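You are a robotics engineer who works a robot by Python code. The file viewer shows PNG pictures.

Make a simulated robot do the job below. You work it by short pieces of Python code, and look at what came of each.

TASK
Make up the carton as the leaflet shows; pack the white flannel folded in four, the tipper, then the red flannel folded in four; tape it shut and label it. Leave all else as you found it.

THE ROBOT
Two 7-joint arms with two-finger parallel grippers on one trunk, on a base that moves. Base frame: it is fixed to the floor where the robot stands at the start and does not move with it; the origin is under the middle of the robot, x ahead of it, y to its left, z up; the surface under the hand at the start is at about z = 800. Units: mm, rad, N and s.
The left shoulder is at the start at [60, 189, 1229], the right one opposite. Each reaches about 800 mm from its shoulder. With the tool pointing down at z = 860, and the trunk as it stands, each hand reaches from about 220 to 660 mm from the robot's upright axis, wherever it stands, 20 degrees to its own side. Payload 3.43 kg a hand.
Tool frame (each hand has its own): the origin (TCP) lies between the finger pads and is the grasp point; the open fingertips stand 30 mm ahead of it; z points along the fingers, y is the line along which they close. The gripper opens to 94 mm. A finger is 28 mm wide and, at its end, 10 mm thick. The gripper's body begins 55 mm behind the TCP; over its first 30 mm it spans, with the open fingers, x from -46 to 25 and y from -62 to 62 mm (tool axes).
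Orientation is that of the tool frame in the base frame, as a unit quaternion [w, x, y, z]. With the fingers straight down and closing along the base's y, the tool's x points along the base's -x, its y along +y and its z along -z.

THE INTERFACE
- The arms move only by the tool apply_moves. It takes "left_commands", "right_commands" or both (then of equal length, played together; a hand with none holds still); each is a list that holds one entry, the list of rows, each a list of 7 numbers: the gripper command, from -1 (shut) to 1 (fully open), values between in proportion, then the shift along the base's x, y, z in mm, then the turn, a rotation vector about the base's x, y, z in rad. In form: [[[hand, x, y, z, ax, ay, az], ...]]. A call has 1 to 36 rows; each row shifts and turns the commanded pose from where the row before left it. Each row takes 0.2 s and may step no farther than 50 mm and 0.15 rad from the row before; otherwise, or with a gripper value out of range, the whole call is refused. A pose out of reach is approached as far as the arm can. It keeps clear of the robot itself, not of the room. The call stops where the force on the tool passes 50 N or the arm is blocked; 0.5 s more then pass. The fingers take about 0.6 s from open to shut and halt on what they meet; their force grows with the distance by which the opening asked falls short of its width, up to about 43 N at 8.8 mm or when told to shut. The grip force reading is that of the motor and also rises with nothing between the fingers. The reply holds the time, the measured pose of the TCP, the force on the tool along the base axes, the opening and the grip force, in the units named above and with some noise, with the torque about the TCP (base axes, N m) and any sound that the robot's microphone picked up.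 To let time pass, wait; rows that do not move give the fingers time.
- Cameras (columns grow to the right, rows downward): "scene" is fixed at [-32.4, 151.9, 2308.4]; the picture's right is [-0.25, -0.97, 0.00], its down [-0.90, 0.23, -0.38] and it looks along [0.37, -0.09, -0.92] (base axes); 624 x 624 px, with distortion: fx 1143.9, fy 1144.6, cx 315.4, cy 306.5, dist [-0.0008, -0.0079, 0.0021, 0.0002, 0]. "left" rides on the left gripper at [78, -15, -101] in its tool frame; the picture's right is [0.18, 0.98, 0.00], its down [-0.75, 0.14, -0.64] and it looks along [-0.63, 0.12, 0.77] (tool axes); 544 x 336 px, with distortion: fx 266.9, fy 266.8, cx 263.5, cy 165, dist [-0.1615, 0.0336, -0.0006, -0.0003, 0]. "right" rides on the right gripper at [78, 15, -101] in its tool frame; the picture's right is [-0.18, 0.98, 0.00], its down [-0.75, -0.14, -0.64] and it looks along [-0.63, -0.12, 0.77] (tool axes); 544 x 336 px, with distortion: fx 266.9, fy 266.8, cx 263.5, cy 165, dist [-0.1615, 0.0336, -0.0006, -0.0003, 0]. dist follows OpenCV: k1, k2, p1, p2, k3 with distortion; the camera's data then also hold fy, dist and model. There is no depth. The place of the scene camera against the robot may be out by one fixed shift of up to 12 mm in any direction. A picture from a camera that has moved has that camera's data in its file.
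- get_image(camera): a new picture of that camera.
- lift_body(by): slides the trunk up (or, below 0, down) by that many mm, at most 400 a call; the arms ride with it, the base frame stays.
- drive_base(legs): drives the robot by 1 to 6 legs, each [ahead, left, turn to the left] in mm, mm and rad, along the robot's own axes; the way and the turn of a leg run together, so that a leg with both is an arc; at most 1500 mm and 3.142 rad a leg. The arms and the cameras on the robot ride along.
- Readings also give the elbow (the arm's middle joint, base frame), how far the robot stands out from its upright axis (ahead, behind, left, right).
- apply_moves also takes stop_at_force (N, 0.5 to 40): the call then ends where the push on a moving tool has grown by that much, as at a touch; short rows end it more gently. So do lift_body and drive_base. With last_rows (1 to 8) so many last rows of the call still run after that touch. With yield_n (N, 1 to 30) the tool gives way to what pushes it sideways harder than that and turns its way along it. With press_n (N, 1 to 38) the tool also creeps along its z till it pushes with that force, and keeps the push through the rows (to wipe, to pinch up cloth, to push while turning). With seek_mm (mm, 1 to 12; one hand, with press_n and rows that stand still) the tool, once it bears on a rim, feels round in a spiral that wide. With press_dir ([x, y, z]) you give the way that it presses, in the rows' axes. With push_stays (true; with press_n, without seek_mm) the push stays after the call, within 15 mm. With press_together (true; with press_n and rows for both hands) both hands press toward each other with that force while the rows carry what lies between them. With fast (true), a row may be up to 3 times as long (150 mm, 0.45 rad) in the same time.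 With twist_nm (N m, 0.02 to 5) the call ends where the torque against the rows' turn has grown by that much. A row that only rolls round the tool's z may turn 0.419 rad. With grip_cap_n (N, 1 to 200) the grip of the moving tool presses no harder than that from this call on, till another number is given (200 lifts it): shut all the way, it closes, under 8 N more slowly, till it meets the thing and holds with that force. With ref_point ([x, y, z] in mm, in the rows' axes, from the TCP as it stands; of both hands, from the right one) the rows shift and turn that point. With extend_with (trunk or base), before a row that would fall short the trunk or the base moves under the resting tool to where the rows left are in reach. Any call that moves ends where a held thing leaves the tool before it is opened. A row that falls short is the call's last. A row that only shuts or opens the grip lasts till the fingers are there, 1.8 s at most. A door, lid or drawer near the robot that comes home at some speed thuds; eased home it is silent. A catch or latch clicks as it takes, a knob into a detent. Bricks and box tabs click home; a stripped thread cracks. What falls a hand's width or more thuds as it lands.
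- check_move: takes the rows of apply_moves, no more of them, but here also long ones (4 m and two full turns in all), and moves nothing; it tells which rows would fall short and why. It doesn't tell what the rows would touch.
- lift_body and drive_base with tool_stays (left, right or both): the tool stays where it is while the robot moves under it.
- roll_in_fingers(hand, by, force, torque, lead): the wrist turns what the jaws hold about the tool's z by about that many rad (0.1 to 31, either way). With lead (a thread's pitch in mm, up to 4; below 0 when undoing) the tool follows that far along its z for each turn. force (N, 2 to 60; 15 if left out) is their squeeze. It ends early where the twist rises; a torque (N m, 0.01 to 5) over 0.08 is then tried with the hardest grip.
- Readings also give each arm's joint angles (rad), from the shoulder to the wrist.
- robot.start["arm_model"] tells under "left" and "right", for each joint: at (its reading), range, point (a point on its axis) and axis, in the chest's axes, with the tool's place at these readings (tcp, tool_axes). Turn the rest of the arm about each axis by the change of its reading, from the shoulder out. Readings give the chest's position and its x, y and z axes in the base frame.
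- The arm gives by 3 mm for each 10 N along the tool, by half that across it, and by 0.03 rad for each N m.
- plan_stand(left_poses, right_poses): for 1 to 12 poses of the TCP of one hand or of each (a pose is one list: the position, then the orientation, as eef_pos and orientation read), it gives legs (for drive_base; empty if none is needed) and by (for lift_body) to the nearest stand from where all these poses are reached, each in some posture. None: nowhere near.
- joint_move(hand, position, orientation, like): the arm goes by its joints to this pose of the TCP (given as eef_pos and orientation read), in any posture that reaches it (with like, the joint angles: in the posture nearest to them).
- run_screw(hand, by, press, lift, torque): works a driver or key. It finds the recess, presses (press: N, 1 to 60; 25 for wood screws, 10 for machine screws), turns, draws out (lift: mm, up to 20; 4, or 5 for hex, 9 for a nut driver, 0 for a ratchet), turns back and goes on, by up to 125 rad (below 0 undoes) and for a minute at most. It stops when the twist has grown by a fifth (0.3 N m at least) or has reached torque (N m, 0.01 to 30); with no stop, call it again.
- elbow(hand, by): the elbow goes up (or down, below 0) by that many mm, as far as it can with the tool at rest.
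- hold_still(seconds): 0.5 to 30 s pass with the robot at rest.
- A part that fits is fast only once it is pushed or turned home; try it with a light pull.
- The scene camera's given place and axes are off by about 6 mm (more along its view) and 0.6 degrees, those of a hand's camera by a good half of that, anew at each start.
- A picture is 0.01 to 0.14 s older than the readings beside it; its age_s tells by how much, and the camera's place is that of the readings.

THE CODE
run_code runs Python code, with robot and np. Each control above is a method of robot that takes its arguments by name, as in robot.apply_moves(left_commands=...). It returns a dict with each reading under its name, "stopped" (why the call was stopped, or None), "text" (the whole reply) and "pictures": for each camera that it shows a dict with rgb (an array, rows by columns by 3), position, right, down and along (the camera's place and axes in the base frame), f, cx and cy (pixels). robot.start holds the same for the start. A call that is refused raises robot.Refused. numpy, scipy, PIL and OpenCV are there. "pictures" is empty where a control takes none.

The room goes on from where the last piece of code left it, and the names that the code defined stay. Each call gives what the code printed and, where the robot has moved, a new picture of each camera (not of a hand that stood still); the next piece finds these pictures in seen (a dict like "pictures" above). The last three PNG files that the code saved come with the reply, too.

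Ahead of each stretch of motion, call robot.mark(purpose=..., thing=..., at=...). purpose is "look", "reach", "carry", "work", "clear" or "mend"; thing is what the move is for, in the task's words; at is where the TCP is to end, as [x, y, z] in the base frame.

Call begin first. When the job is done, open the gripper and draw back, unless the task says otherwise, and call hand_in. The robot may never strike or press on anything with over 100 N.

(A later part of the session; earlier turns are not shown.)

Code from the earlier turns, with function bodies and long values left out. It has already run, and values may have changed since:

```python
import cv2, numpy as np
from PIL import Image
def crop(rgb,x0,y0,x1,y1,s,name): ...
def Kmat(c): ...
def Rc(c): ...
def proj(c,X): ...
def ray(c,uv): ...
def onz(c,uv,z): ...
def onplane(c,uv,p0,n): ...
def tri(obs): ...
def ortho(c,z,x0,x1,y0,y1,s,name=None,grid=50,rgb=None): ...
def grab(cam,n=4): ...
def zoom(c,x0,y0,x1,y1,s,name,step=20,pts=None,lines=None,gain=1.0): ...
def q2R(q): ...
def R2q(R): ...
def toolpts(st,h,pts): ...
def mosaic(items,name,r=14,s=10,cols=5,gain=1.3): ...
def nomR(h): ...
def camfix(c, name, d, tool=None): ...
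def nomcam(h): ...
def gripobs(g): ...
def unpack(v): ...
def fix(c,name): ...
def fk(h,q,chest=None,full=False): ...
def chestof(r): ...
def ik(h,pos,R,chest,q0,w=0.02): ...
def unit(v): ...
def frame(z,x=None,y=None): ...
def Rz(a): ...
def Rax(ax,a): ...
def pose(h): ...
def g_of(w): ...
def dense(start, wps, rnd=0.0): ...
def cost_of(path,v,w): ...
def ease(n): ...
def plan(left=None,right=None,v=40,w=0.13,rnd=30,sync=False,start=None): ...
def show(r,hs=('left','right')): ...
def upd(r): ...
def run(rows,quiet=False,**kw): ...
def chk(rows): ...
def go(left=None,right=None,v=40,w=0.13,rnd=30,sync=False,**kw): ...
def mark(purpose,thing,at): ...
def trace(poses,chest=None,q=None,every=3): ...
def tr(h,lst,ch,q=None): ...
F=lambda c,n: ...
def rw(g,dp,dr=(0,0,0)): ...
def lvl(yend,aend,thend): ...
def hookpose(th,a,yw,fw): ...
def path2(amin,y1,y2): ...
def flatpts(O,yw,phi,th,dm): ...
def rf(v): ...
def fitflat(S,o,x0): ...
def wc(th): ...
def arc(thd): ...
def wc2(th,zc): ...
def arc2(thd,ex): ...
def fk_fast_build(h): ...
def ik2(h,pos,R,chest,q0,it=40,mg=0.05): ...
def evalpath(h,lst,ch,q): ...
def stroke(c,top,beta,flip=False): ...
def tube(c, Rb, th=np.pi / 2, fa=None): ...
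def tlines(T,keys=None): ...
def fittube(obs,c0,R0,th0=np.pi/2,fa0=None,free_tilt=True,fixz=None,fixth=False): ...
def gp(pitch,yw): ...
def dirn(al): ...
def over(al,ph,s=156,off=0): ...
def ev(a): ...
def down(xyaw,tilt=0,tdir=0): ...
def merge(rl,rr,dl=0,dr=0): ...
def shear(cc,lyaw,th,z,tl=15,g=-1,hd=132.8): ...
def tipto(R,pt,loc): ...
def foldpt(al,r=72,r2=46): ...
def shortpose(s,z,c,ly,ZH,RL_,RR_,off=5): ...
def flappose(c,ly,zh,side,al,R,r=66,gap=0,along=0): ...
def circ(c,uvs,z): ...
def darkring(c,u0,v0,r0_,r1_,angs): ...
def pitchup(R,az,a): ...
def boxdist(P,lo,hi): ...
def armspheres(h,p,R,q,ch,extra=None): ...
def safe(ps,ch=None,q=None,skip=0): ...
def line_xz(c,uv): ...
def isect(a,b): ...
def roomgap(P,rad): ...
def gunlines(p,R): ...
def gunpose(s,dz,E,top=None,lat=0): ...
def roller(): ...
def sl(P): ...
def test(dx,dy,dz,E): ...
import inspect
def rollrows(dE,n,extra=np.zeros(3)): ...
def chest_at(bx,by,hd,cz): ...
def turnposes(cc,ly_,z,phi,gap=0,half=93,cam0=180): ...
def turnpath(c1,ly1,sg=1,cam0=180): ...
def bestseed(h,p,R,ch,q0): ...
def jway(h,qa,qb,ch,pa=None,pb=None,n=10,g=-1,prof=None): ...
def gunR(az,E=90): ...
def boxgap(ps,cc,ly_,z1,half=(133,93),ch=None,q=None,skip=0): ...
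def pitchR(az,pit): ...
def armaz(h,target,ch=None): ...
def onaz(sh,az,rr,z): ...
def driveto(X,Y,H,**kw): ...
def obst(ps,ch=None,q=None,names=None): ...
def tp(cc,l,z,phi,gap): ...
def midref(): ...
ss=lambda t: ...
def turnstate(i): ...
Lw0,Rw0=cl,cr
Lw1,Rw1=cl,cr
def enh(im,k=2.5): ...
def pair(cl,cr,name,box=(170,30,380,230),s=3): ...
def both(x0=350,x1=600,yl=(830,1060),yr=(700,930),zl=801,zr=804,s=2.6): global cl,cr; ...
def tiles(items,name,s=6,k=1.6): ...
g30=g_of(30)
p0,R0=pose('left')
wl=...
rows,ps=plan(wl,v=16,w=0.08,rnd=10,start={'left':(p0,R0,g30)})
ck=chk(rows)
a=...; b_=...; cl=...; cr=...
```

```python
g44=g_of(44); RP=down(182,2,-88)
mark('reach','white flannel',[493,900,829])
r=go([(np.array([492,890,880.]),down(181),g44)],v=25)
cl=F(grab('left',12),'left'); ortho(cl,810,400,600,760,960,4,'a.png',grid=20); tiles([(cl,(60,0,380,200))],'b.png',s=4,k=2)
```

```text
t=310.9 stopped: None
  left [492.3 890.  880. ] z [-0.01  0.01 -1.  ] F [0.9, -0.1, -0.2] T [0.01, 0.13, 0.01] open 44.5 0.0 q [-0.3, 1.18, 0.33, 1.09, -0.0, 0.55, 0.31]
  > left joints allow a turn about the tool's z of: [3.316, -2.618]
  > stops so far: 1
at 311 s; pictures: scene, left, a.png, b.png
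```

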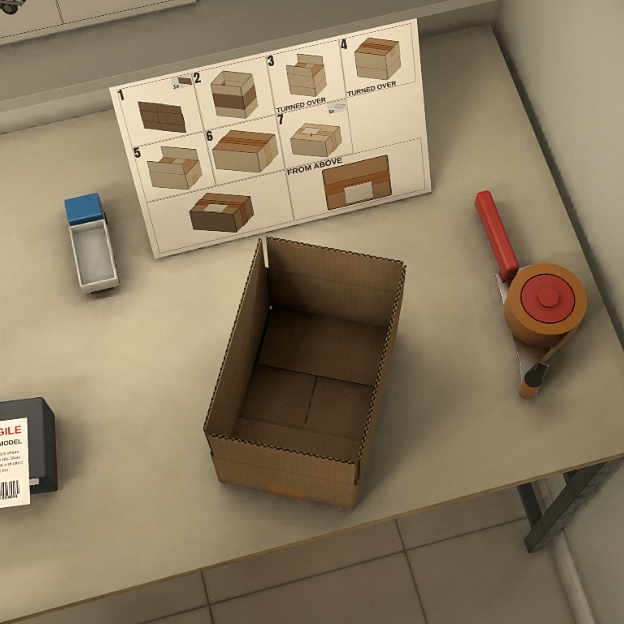

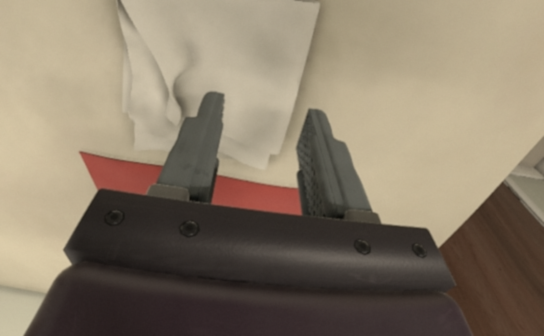

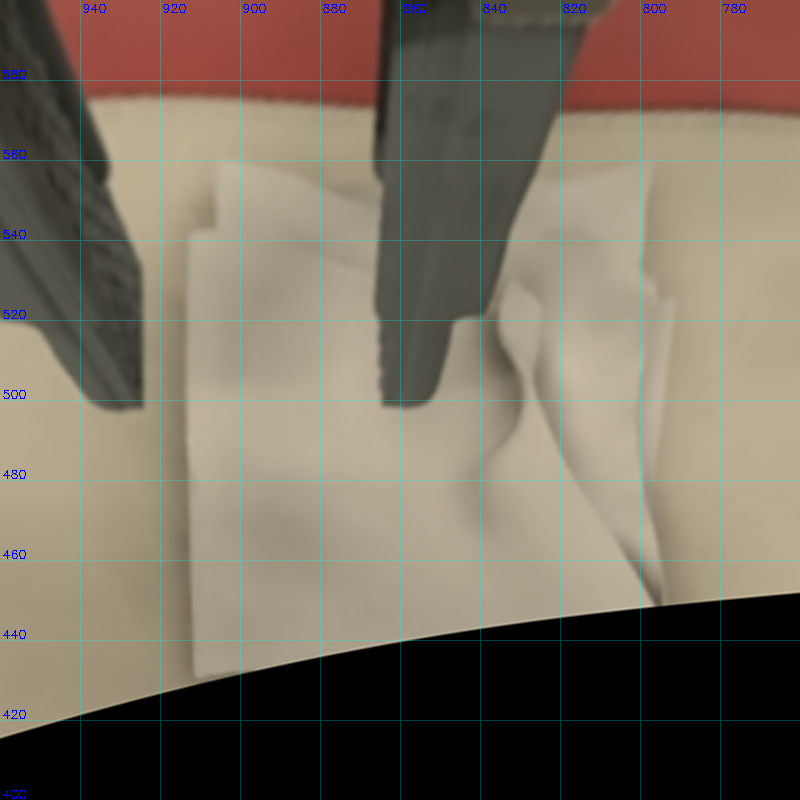

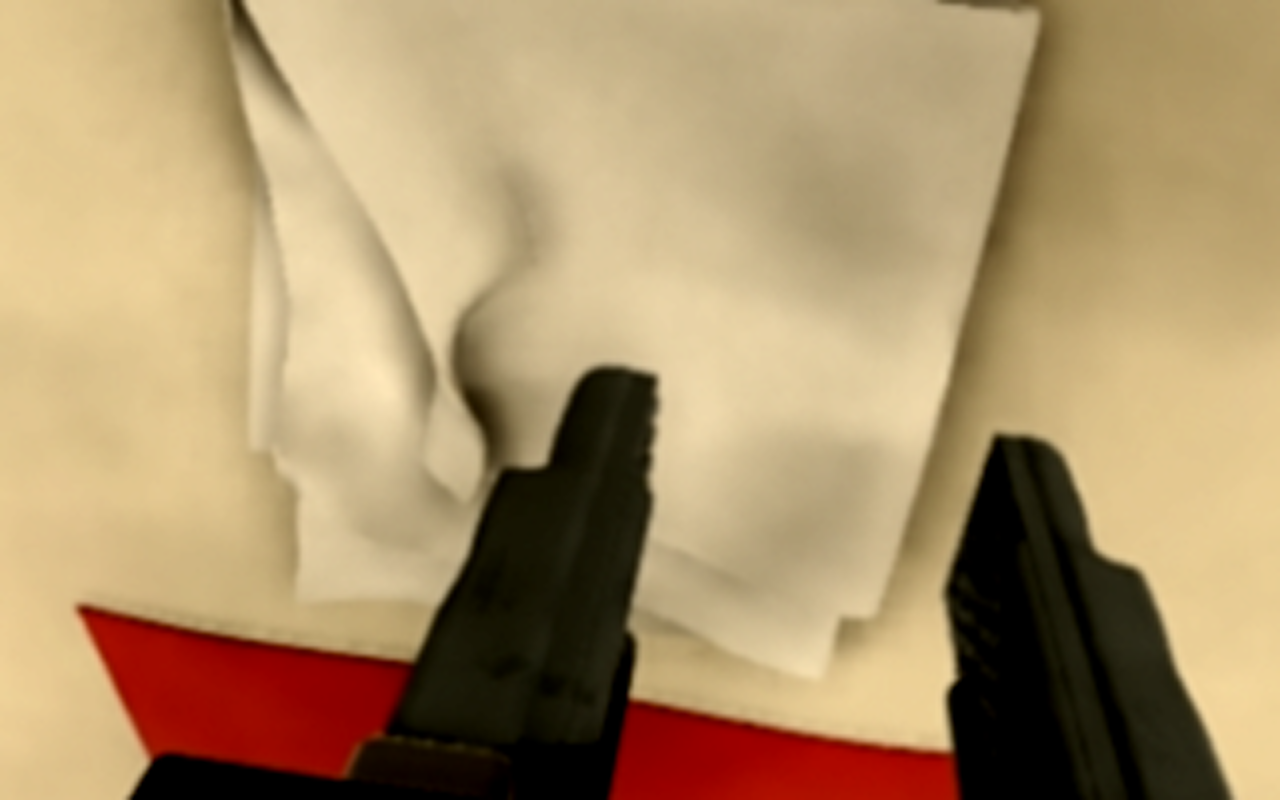

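```python
RP=down(181,3,-89)
r=go([(tipto(RP,[491,899,822],[0,0,30]),RP,g44),(tipto(RP,[491,898,806],[0,0,30]),RP,g44)],v=20,rnd=5)
r=run({'left':[rw(g44,[0,0,0])]*6},press_n=10)
mark('work','white flannel',pose('left')[0])
r=run({'left':[rw(-1,[0,0,0])]*3},press_n=10)
c_a=F(grab('left',4),'left')
pl,_=pose('left'); mark('carry','white flannel',[490,860,1000])
r=go([(pl+[0,-8,30],RP,-1),(np.array([490,855,915.]),down(180),-1),(np.array([490,850,975.]),down(180),-1)],v=22)
cl=F(grab('left',6),'left'); cr=F(grab('right',6),'right'); tiles([(c_a,(120,0,370,200)),(cl,(150,0,400,200))],'a.png',s=3,k=1.6)
```

```text
t=312.2 stopped: None
  left [491.4 899.6 835.9] z [ 0.01 -0.05 -1.  ] F [0.4, 0.3, -0.1] T [-0.05, 0.07, 0.0] open 44.5 0.0 q [-0.26, 1.29, 0.34, 1.02, 0.1, 0.48, 0.18]
  > left joints allow a turn about the tool's z of: [3.142, -2.793]
  > stops so far: 1
t=313.5 stopped: None
  left [490.9 899.  827.6] z [ 0.   -0.05 -1.  ] F [-1.5, 2.7, 9.9] T [-0.15, 0.25, 0.0] open 44.5 0.1 q [-0.26, 1.32, 0.33, 0.99, 0.1, 0.49, 0.18]
  > left joints allow a turn about the tool's z of: [3.142, -2.793]
  > stops so far: 1
t=314.7 stopped: None
  left [492.6 898.8 828.9] z [ 0.01 -0.06 -1.  ] F [1.0, 1.4, 10.4] T [-0.1, 0.07, 0.0] open 10.5 39.5 q [-0.26, 1.32, 0.33, 0.99, 0.12, 0.48, 0.16]
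  > left joints allow a turn about the tool's z of: [3.142, -2.793]
  > stops so far: 1
t=316.9 stopped: None
  left [488.3 850.  971.4] z [-0.01  0.   -1.  ] F [0.7, 0.2, -0.6] T [-0.03, 0.11, 0.0] open 9.8 36.3 q [-0.38, 0.96, 0.31, 1.2, -0.0, 0.68, 0.38]
  > left joints allow a turn about the tool's z of: [3.316, -2.618]
  > stops so far: 1
at 318 s; pictures: scene, left, a.png
```

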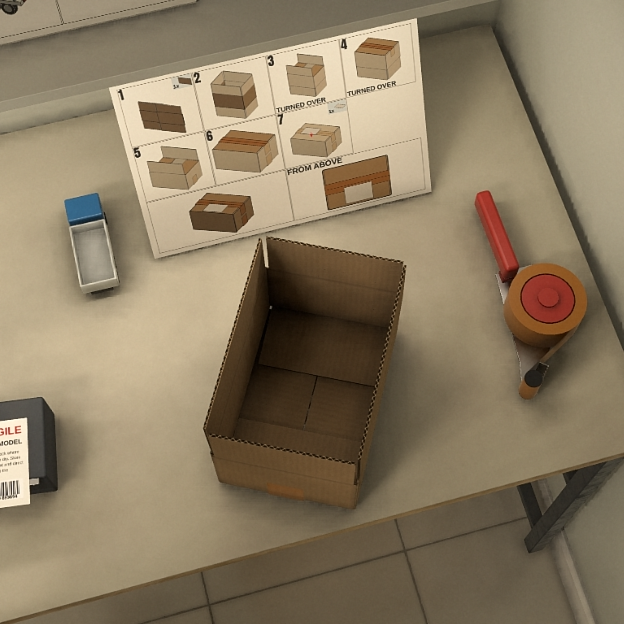

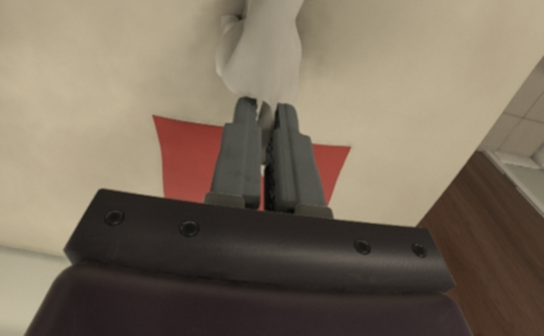

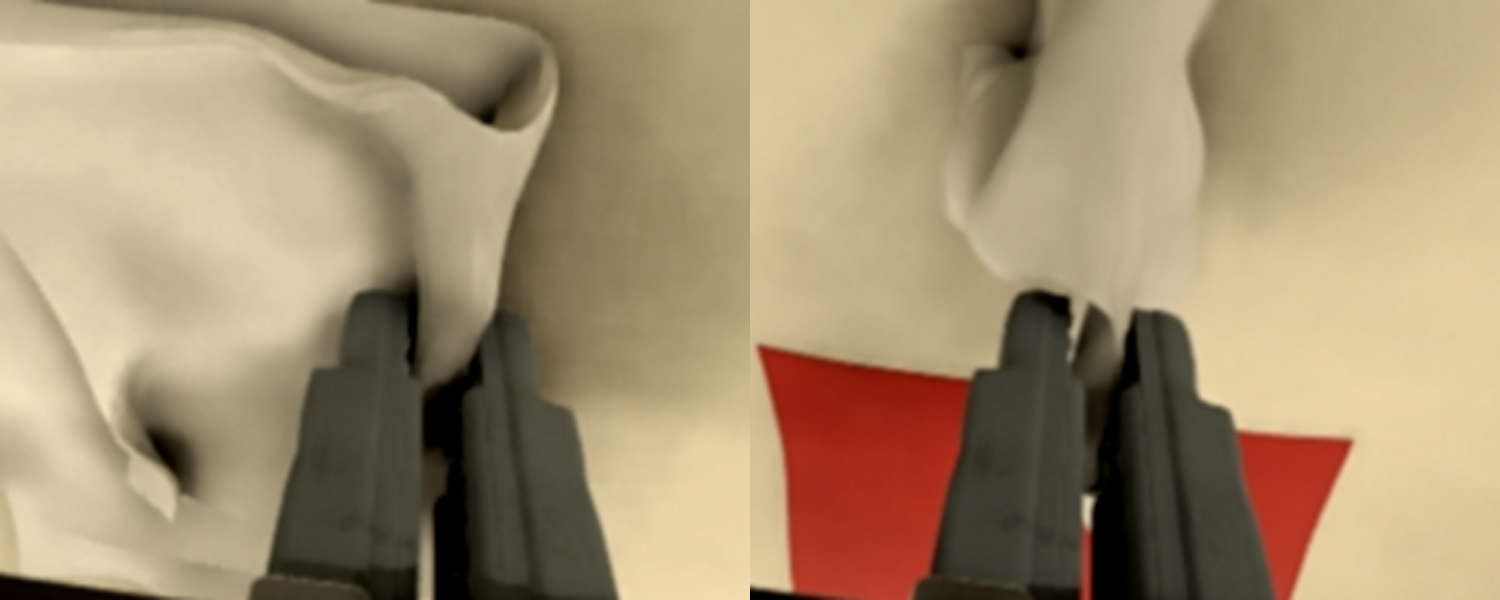

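```python
cl=F(grab('left',6),'left'); cr=F(grab('right',6),'right'); pair(cl,cr,'b.png',(0,0,544,336),1.4); tiles([(cr,(170,110,380,260))],'a.png',s=5,k=1.3)
# column position, from two views of the base
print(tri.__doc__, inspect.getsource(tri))
pair(Rw0,Rw1,'c.png',(280,0,544,130),3)
```

```text
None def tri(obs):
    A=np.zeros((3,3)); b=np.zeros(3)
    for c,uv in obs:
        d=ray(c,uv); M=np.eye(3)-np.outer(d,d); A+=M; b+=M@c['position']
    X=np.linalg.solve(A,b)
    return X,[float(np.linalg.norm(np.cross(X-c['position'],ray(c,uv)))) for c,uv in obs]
at 318 s; pictures: b.png, a.png, c.png
```

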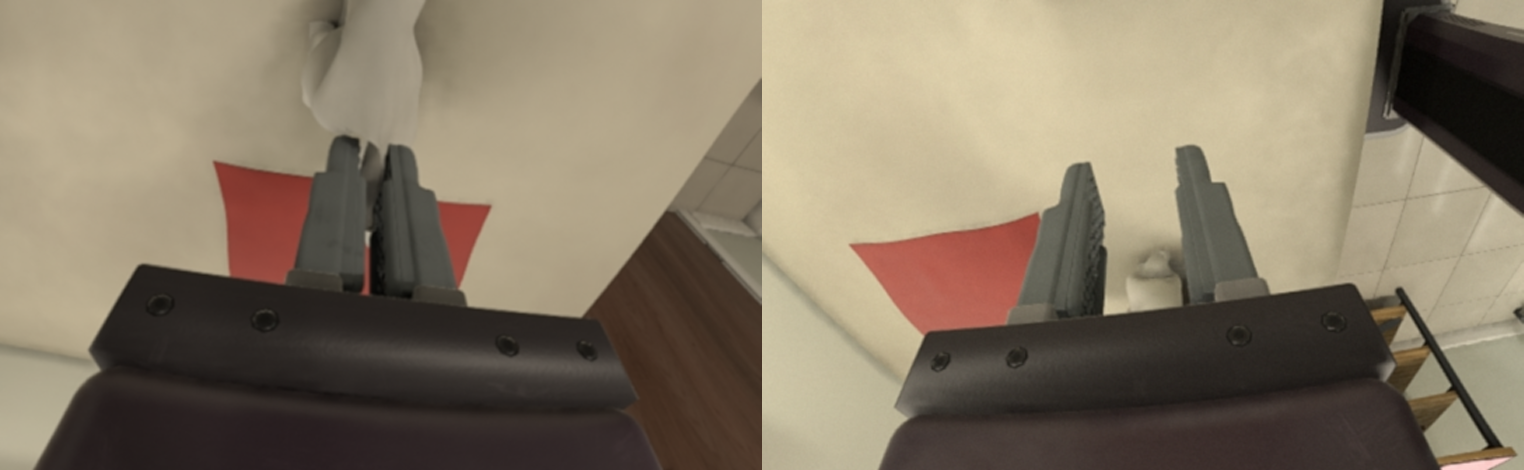

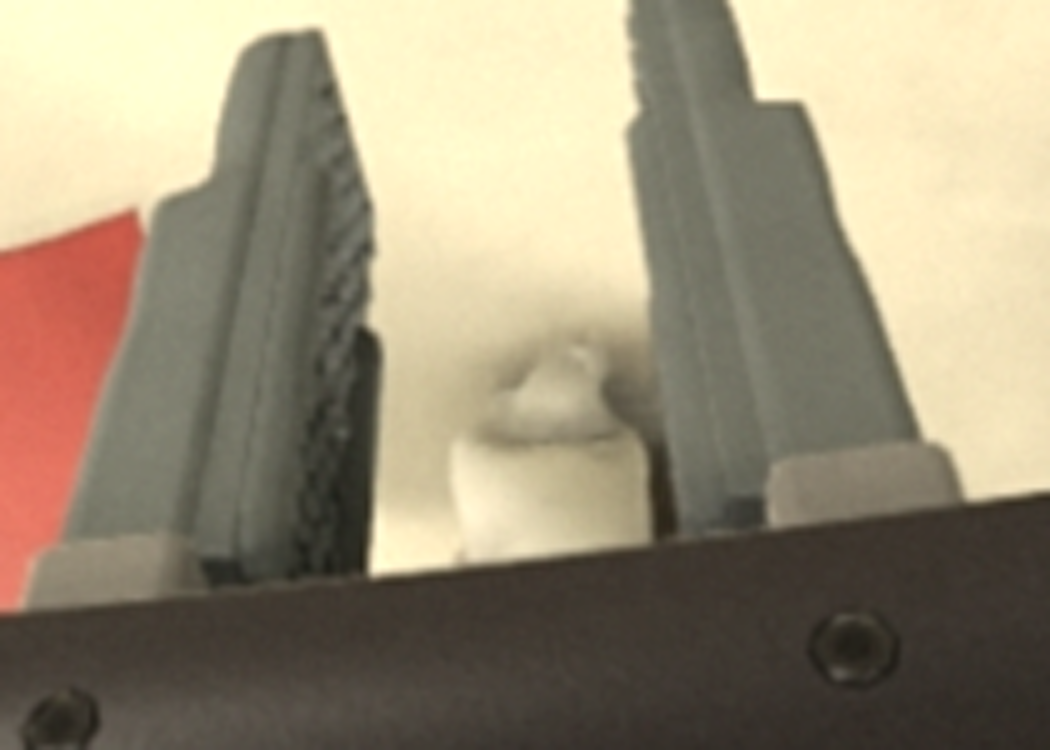

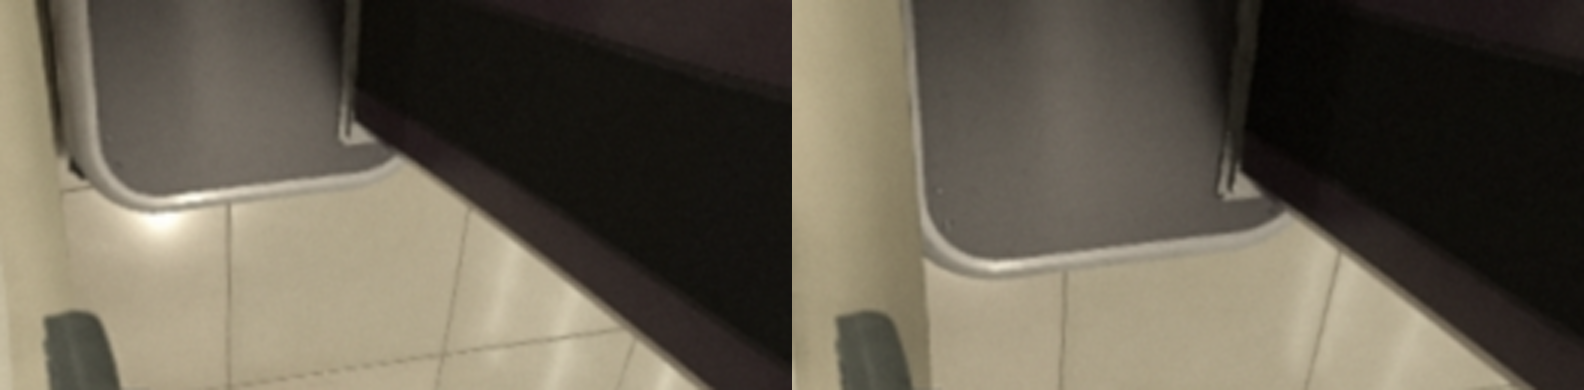

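```python
rows,ps=plan([(np.array([480,850,1000.]),down(180),-1)],[(np.array([470,625,1030.]),down(-90,30,90),1)],v=25,w=0.12); ck=chk(rows); safe(ps)
mark('look','white flannel',[470,625,1030])
r=run(rows)
cl=F(grab('left',6),'left'); cr=F(grab('right',6),'right'); pair(cl,cr,'b.png',(0,0,544,336),1.4)
pl,_=pose('left'); L=[(pl+[x,0,-30],pl+[x,0,-180]) for x in(-60,60)]+[(pl+[-60,0,-z],pl+[60,0,-z]) for z in(30,130,180)]
zoom(cr,150,30,400,240,4,'a.png',lines=L,gain=0.6)
```

```text
6 rows: every row is in reach
gaps {}
t=320.2 stopped: None
  left [480.1 850.1 999.6] z [ 0.  0. -1.] F [0.6, 0.5, -0.9] T [-0.06, 0.09, 0.0] open 9.8 36.3 q [-0.39, 0.86, 0.32, 1.28, -0.0, 0.68, 0.38]
  right [ 469.6  624.8 1030.2] z [-0.    0.5  -0.87] F [-0.7, 0.8, 0.2] T [-0.1, -0.05, -0.04] open 94.0 0.2 q [0.3, 0.77, 0.35, 1.42, 0.66, 0.88, -2.37]
  > left joints allow a turn about the tool's z of: [3.316, -2.618]
  > right joints allow a turn about the tool's z of: [5.411, -0.698]
  > stops so far: 1
at 320 s; pictures: scene, right, left, b.png, a.png
```

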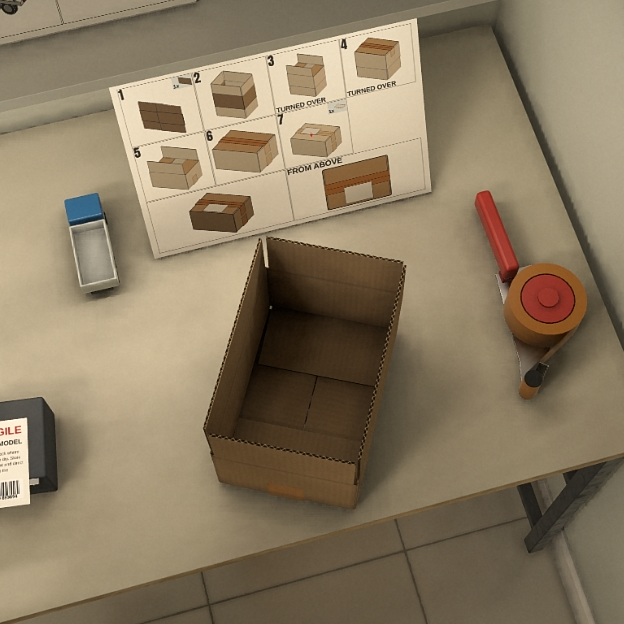

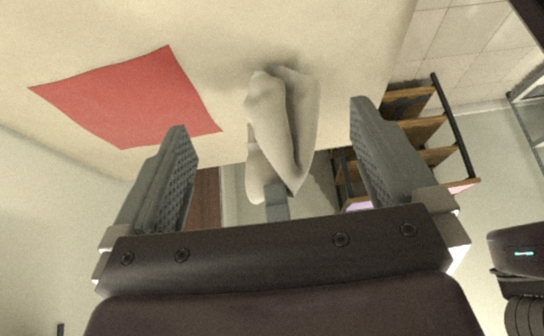

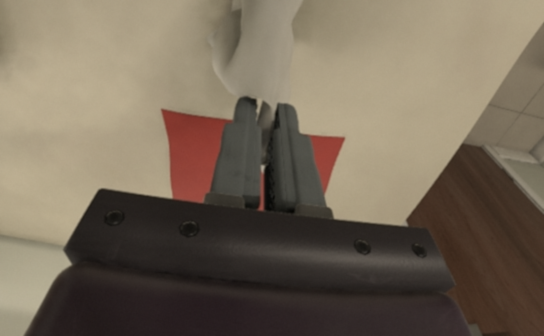

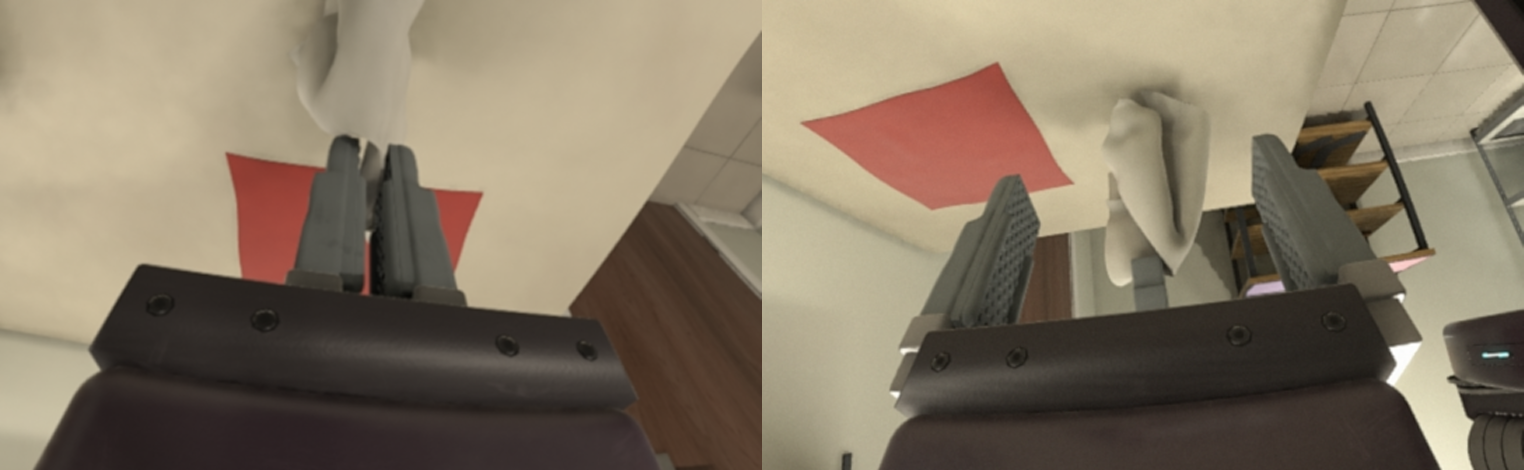

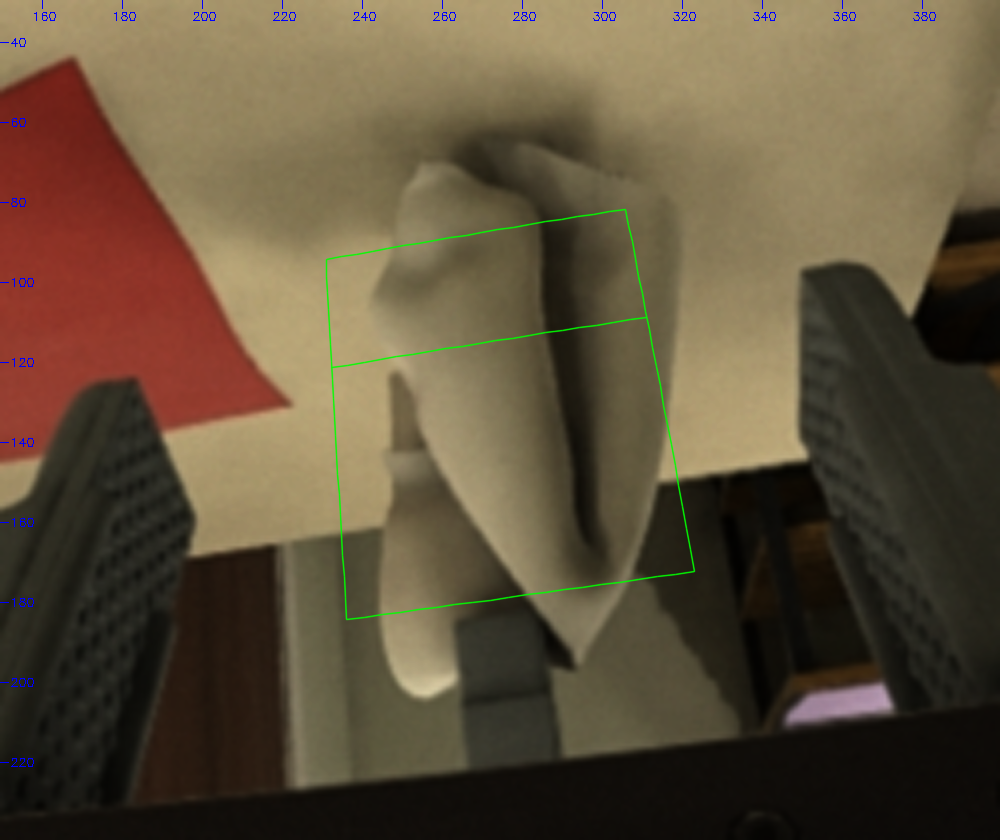

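```python
mark('mend','white flannel',[440,935,850])
wl=[(np.array([476,860,985.]),down(180),-1),(np.array([462,895,930.]),down(180),-1),(np.array([445,935,870.]),down(180),-1),(np.array([440,955,850.]),down(180),-1)]
rows,ps=plan(wl,[(np.array([450,650,1030.]),down(-90,15,90),1)],v=16,w=0.05); ck=chk(rows); safe(ps)
r=run(rows)
cl=F(grab('left',6),'left'); cr=F(grab('right',6),'right'); pair(cl,cr,'b.png',(0,0,544,336),1.4)
ortho(cr,812,340,600,720,1020,3.5,'a.png',grid=20);
```

```text
13 rows: every row is in reach
gaps {('left', 'table'): (17, 12)}
t=324.1 stopped: None
  left [439.6 955.6 849.7] z [-0.   -0.01 -1.  ] F [0.1, 0.3, -0.4] T [-0.04, 0.03, 0.0] open 9.8 36.7 q [-0.18, 1.07, 0.5, 1.28, 0.02, 0.3, 0.16]
  right [ 450.7  650.8 1030.1] z [ 0.    0.26 -0.97] F [-0.1, 0.3, 0.2] T [-0.03, -0.01, -0.01] open 94.0 0.1 q [0.14, 0.63, 0.38, 1.59, 0.46, 0.62, -2.09]
  > left joints allow a turn about the tool's z of: [3.142, -2.793]
  > right joints allow a turn about the tool's z of: [5.061, -0.873]
  > stops so far: 1
at 324 s; pictures: scene, right, left, b.png, a.png
```

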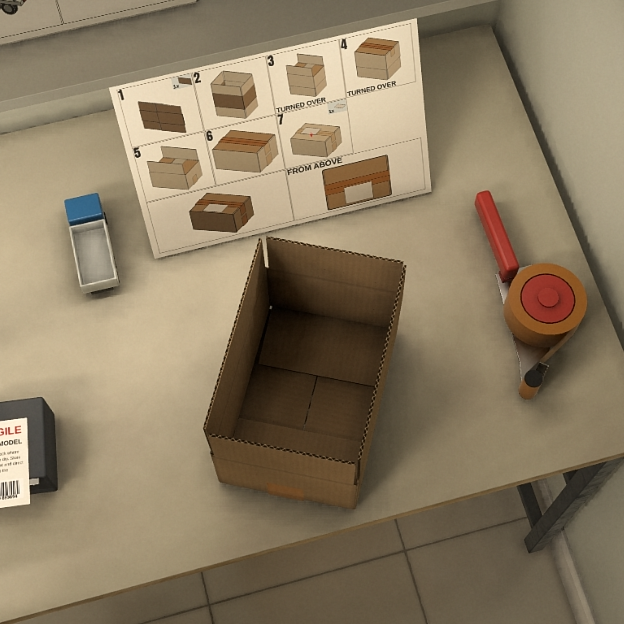

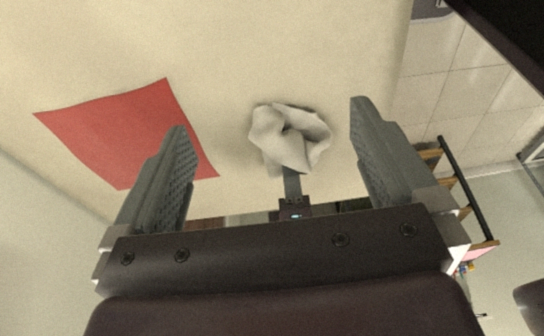

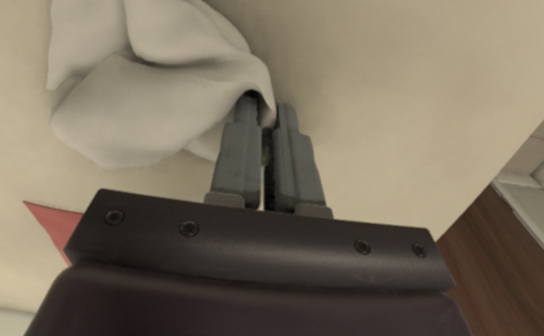

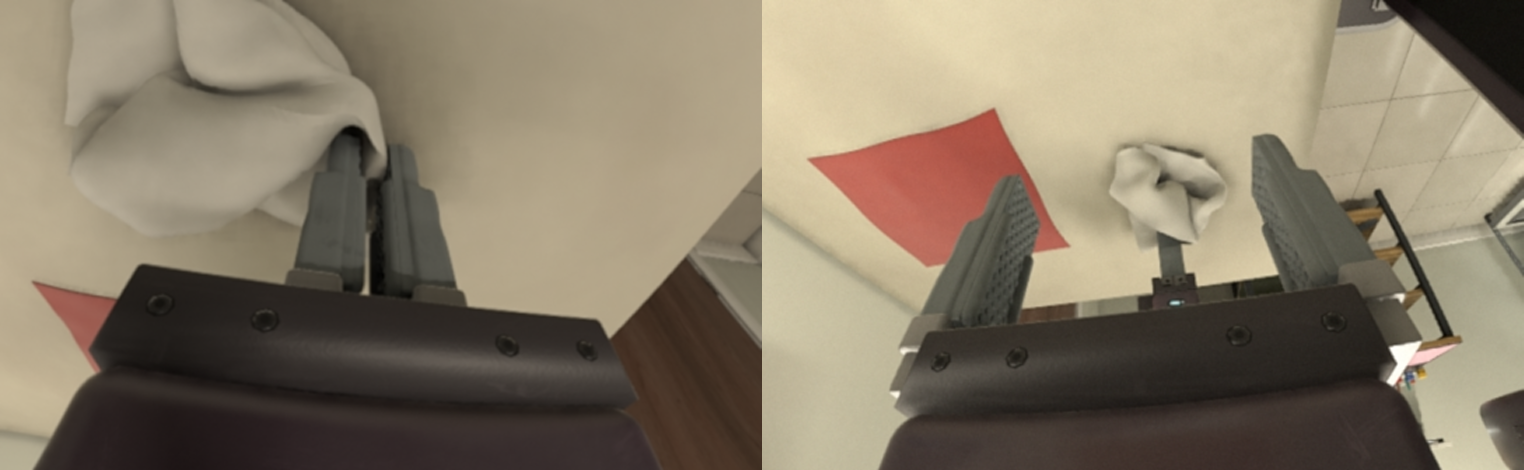

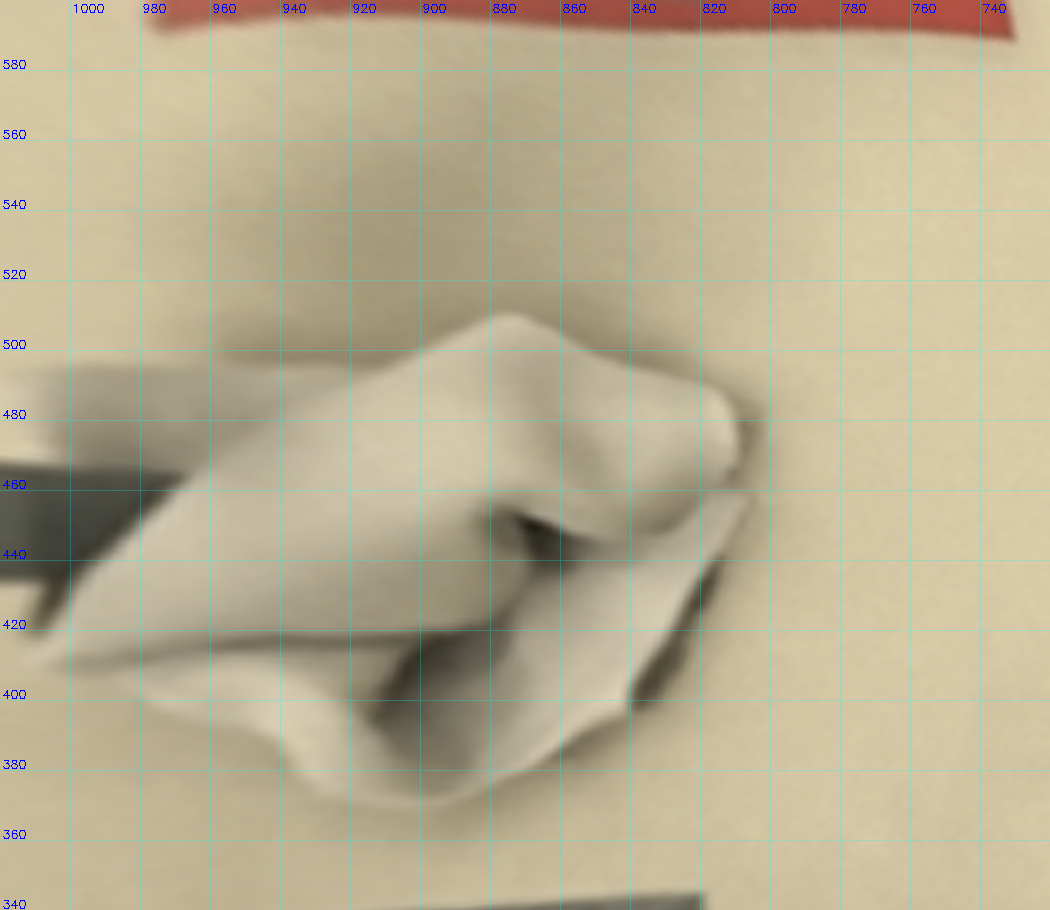

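```python
g50=g_of(60)
mark('mend','white flannel',[440,930,960])
r=go([(np.array([432,995,852.]),down(180),-1)],v=18,quiet=True)
p0,R0=pose('left')
rows,ps=plan([(p0+[0,8,45],down(180),g50),(np.array([455,935,975.]),down(180),1)],v=30,start={'left':(p0,R0,g50)}); rows['left']=[rw(g50,[0,0,0])]+rows['left']
r=run(rows)
def look2(x0=330,x1=600,y0=740,y1=1060,z=812,s=2.4,n=8):
    global cl,cr
    cl=F(grab('left',n),'left'); cr=F(grab('right',n),'right')
    a=ortho(cl,z,x0,x1,y0,y1,s,grid=20); b_=ortho(cr,z+3,x0,x1,y0,y1,s,grid=20); Image.fromarray(np.hstack([a,b_])).save('a.png')
look2(); tiles([(cl,(140,0,380,200)),(cr,(170,40,390,240))],'b.png',s=3.3,k=1.6)
```

```text
t=327.8 stopped: None
  left [455.5 933.5 975.7] z [-0.01  0.01 -1.  ] F [0.2, 0.2, -0.7] T [-0.04, 0.04, 0.01] open 94.0 0.2 q [-0.23, 0.76, 0.44, 1.44, -0.02, 0.51, 0.24]
  > left joints allow a turn about the tool's z of: [3.142, -2.793]
  > stops so far: 1
at 328 s; pictures: scene, left, a.png, b.png
```

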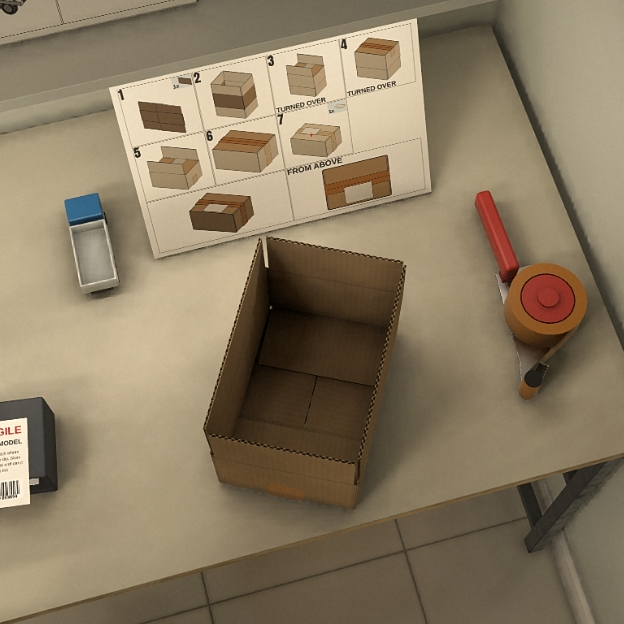

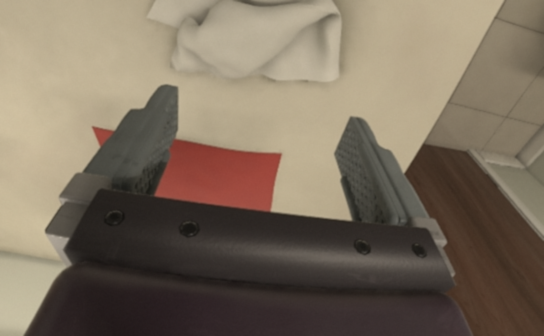

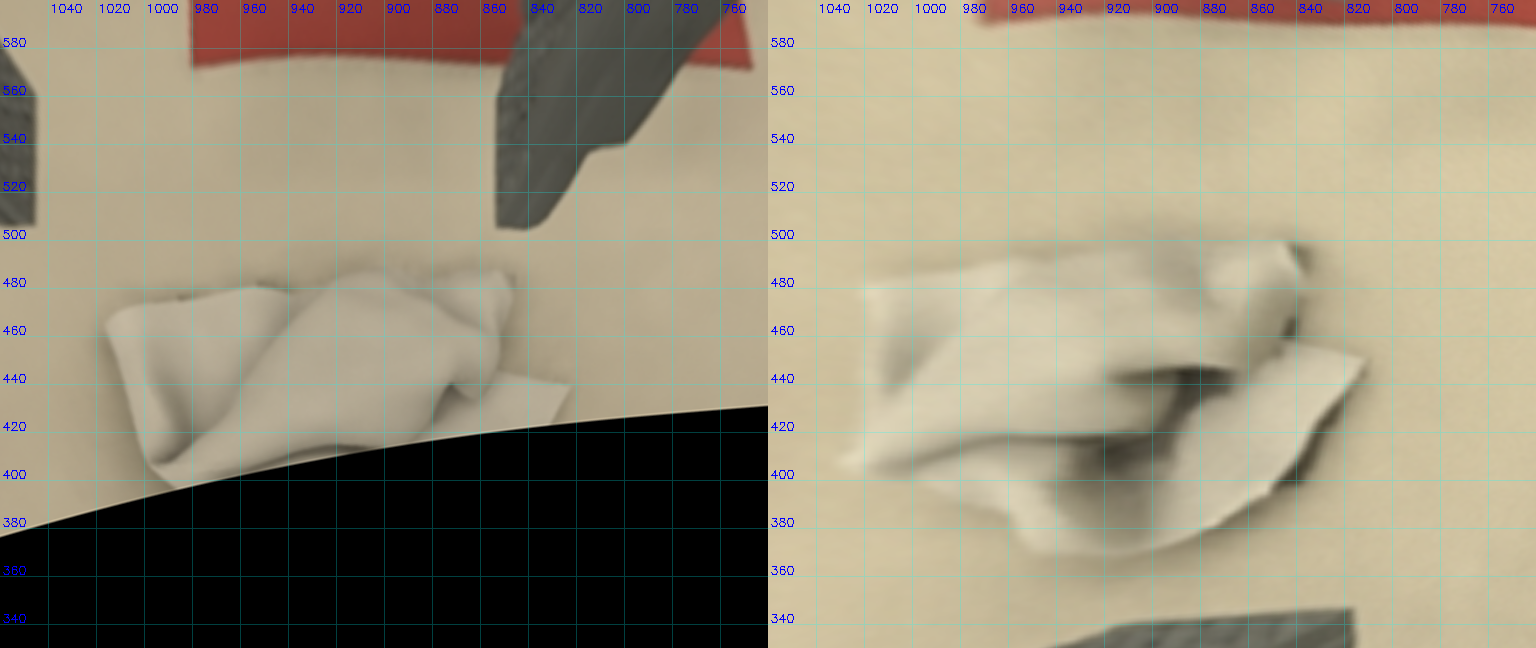

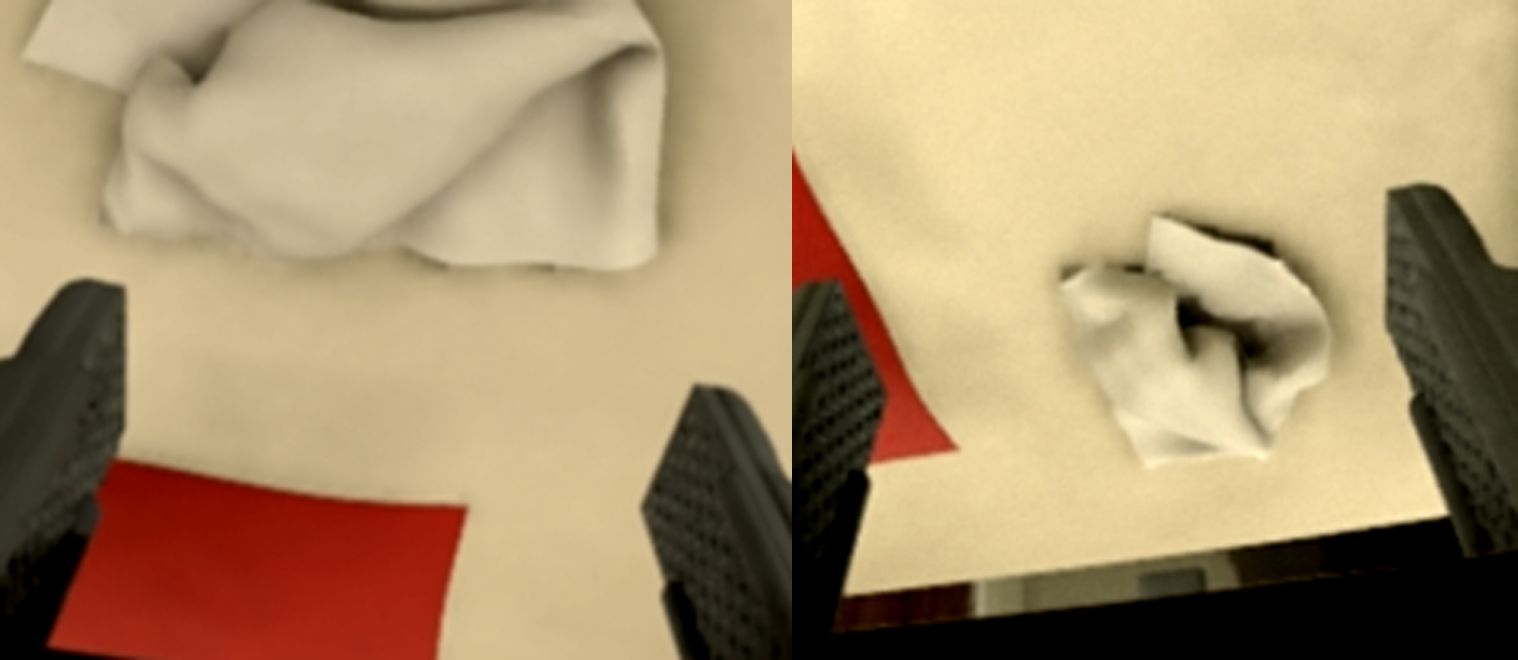

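```python
X,e=tri([(cl,(147.6,18.8)),(cr,(280,105.5))]); print(X,e)
X2,e=tri([(cl,(172,68)),(cr,(252,124))]); print(X2,e)
RC1=down(-155); g36=g_of(38)
tgt=np.array([X[0]+3,X[1]-3,0])+ev(115)*9
rows,ps=plan([(np.array([400,985,1000.]),down(180),1)],[(tgt+[0,-20,930],down(-140),g36),(tgt+[0,0,880],RC1,g36)],v=35,w=0.13); ck=chk(rows); safe(ps)
mark('mend','white flannel',tgt+[0,0,833])
r=run(rows); look2(330,560,740,1040,z=808,s=2.5); tiles([(cl,(60,0,300,200)),(cr,(150,0,400,200))],'b.png',s=3.1,k=1.6)
```

```text
[445.977 821.437 804.334] [3.412566901444063, 3.4125669014441606]
[493.211 846.771 807.491] [5.085220098836991, 5.085220098837111]
10 rows: every row is in reach
gaps {('right', 'table'): (47, 9), 'arms': (43, 9)}
t=331.1 stopped: None
  left [398.9 985.5 999.6] z [ 0.01 -0.   -1.  ] F [0.3, 0.4, -0.1] T [-0.06, 0.05, 0.0] open 94.0 0.0 q [-0.13, 0.52, 0.54, 1.71, 0.01, 0.36, 0.11]
  right [445.1 826.9 881. ] z [ 0.  0. -1.] F [0.1, -0.3, 0.2] T [0.03, 0.04, 0.01] open 38.0 0.0 q [-0.4, 1.12, 0.28, 1.34, -0.0, 0.4, -0.03]
  > left joints allow a turn about the tool's z of: [2.967, -2.793]
  > right joints allow a turn about the tool's z of: [2.967, -2.967]
  > stops so far: 1
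at 331 s; pictures: scene, right, left, a.png, b.png
```

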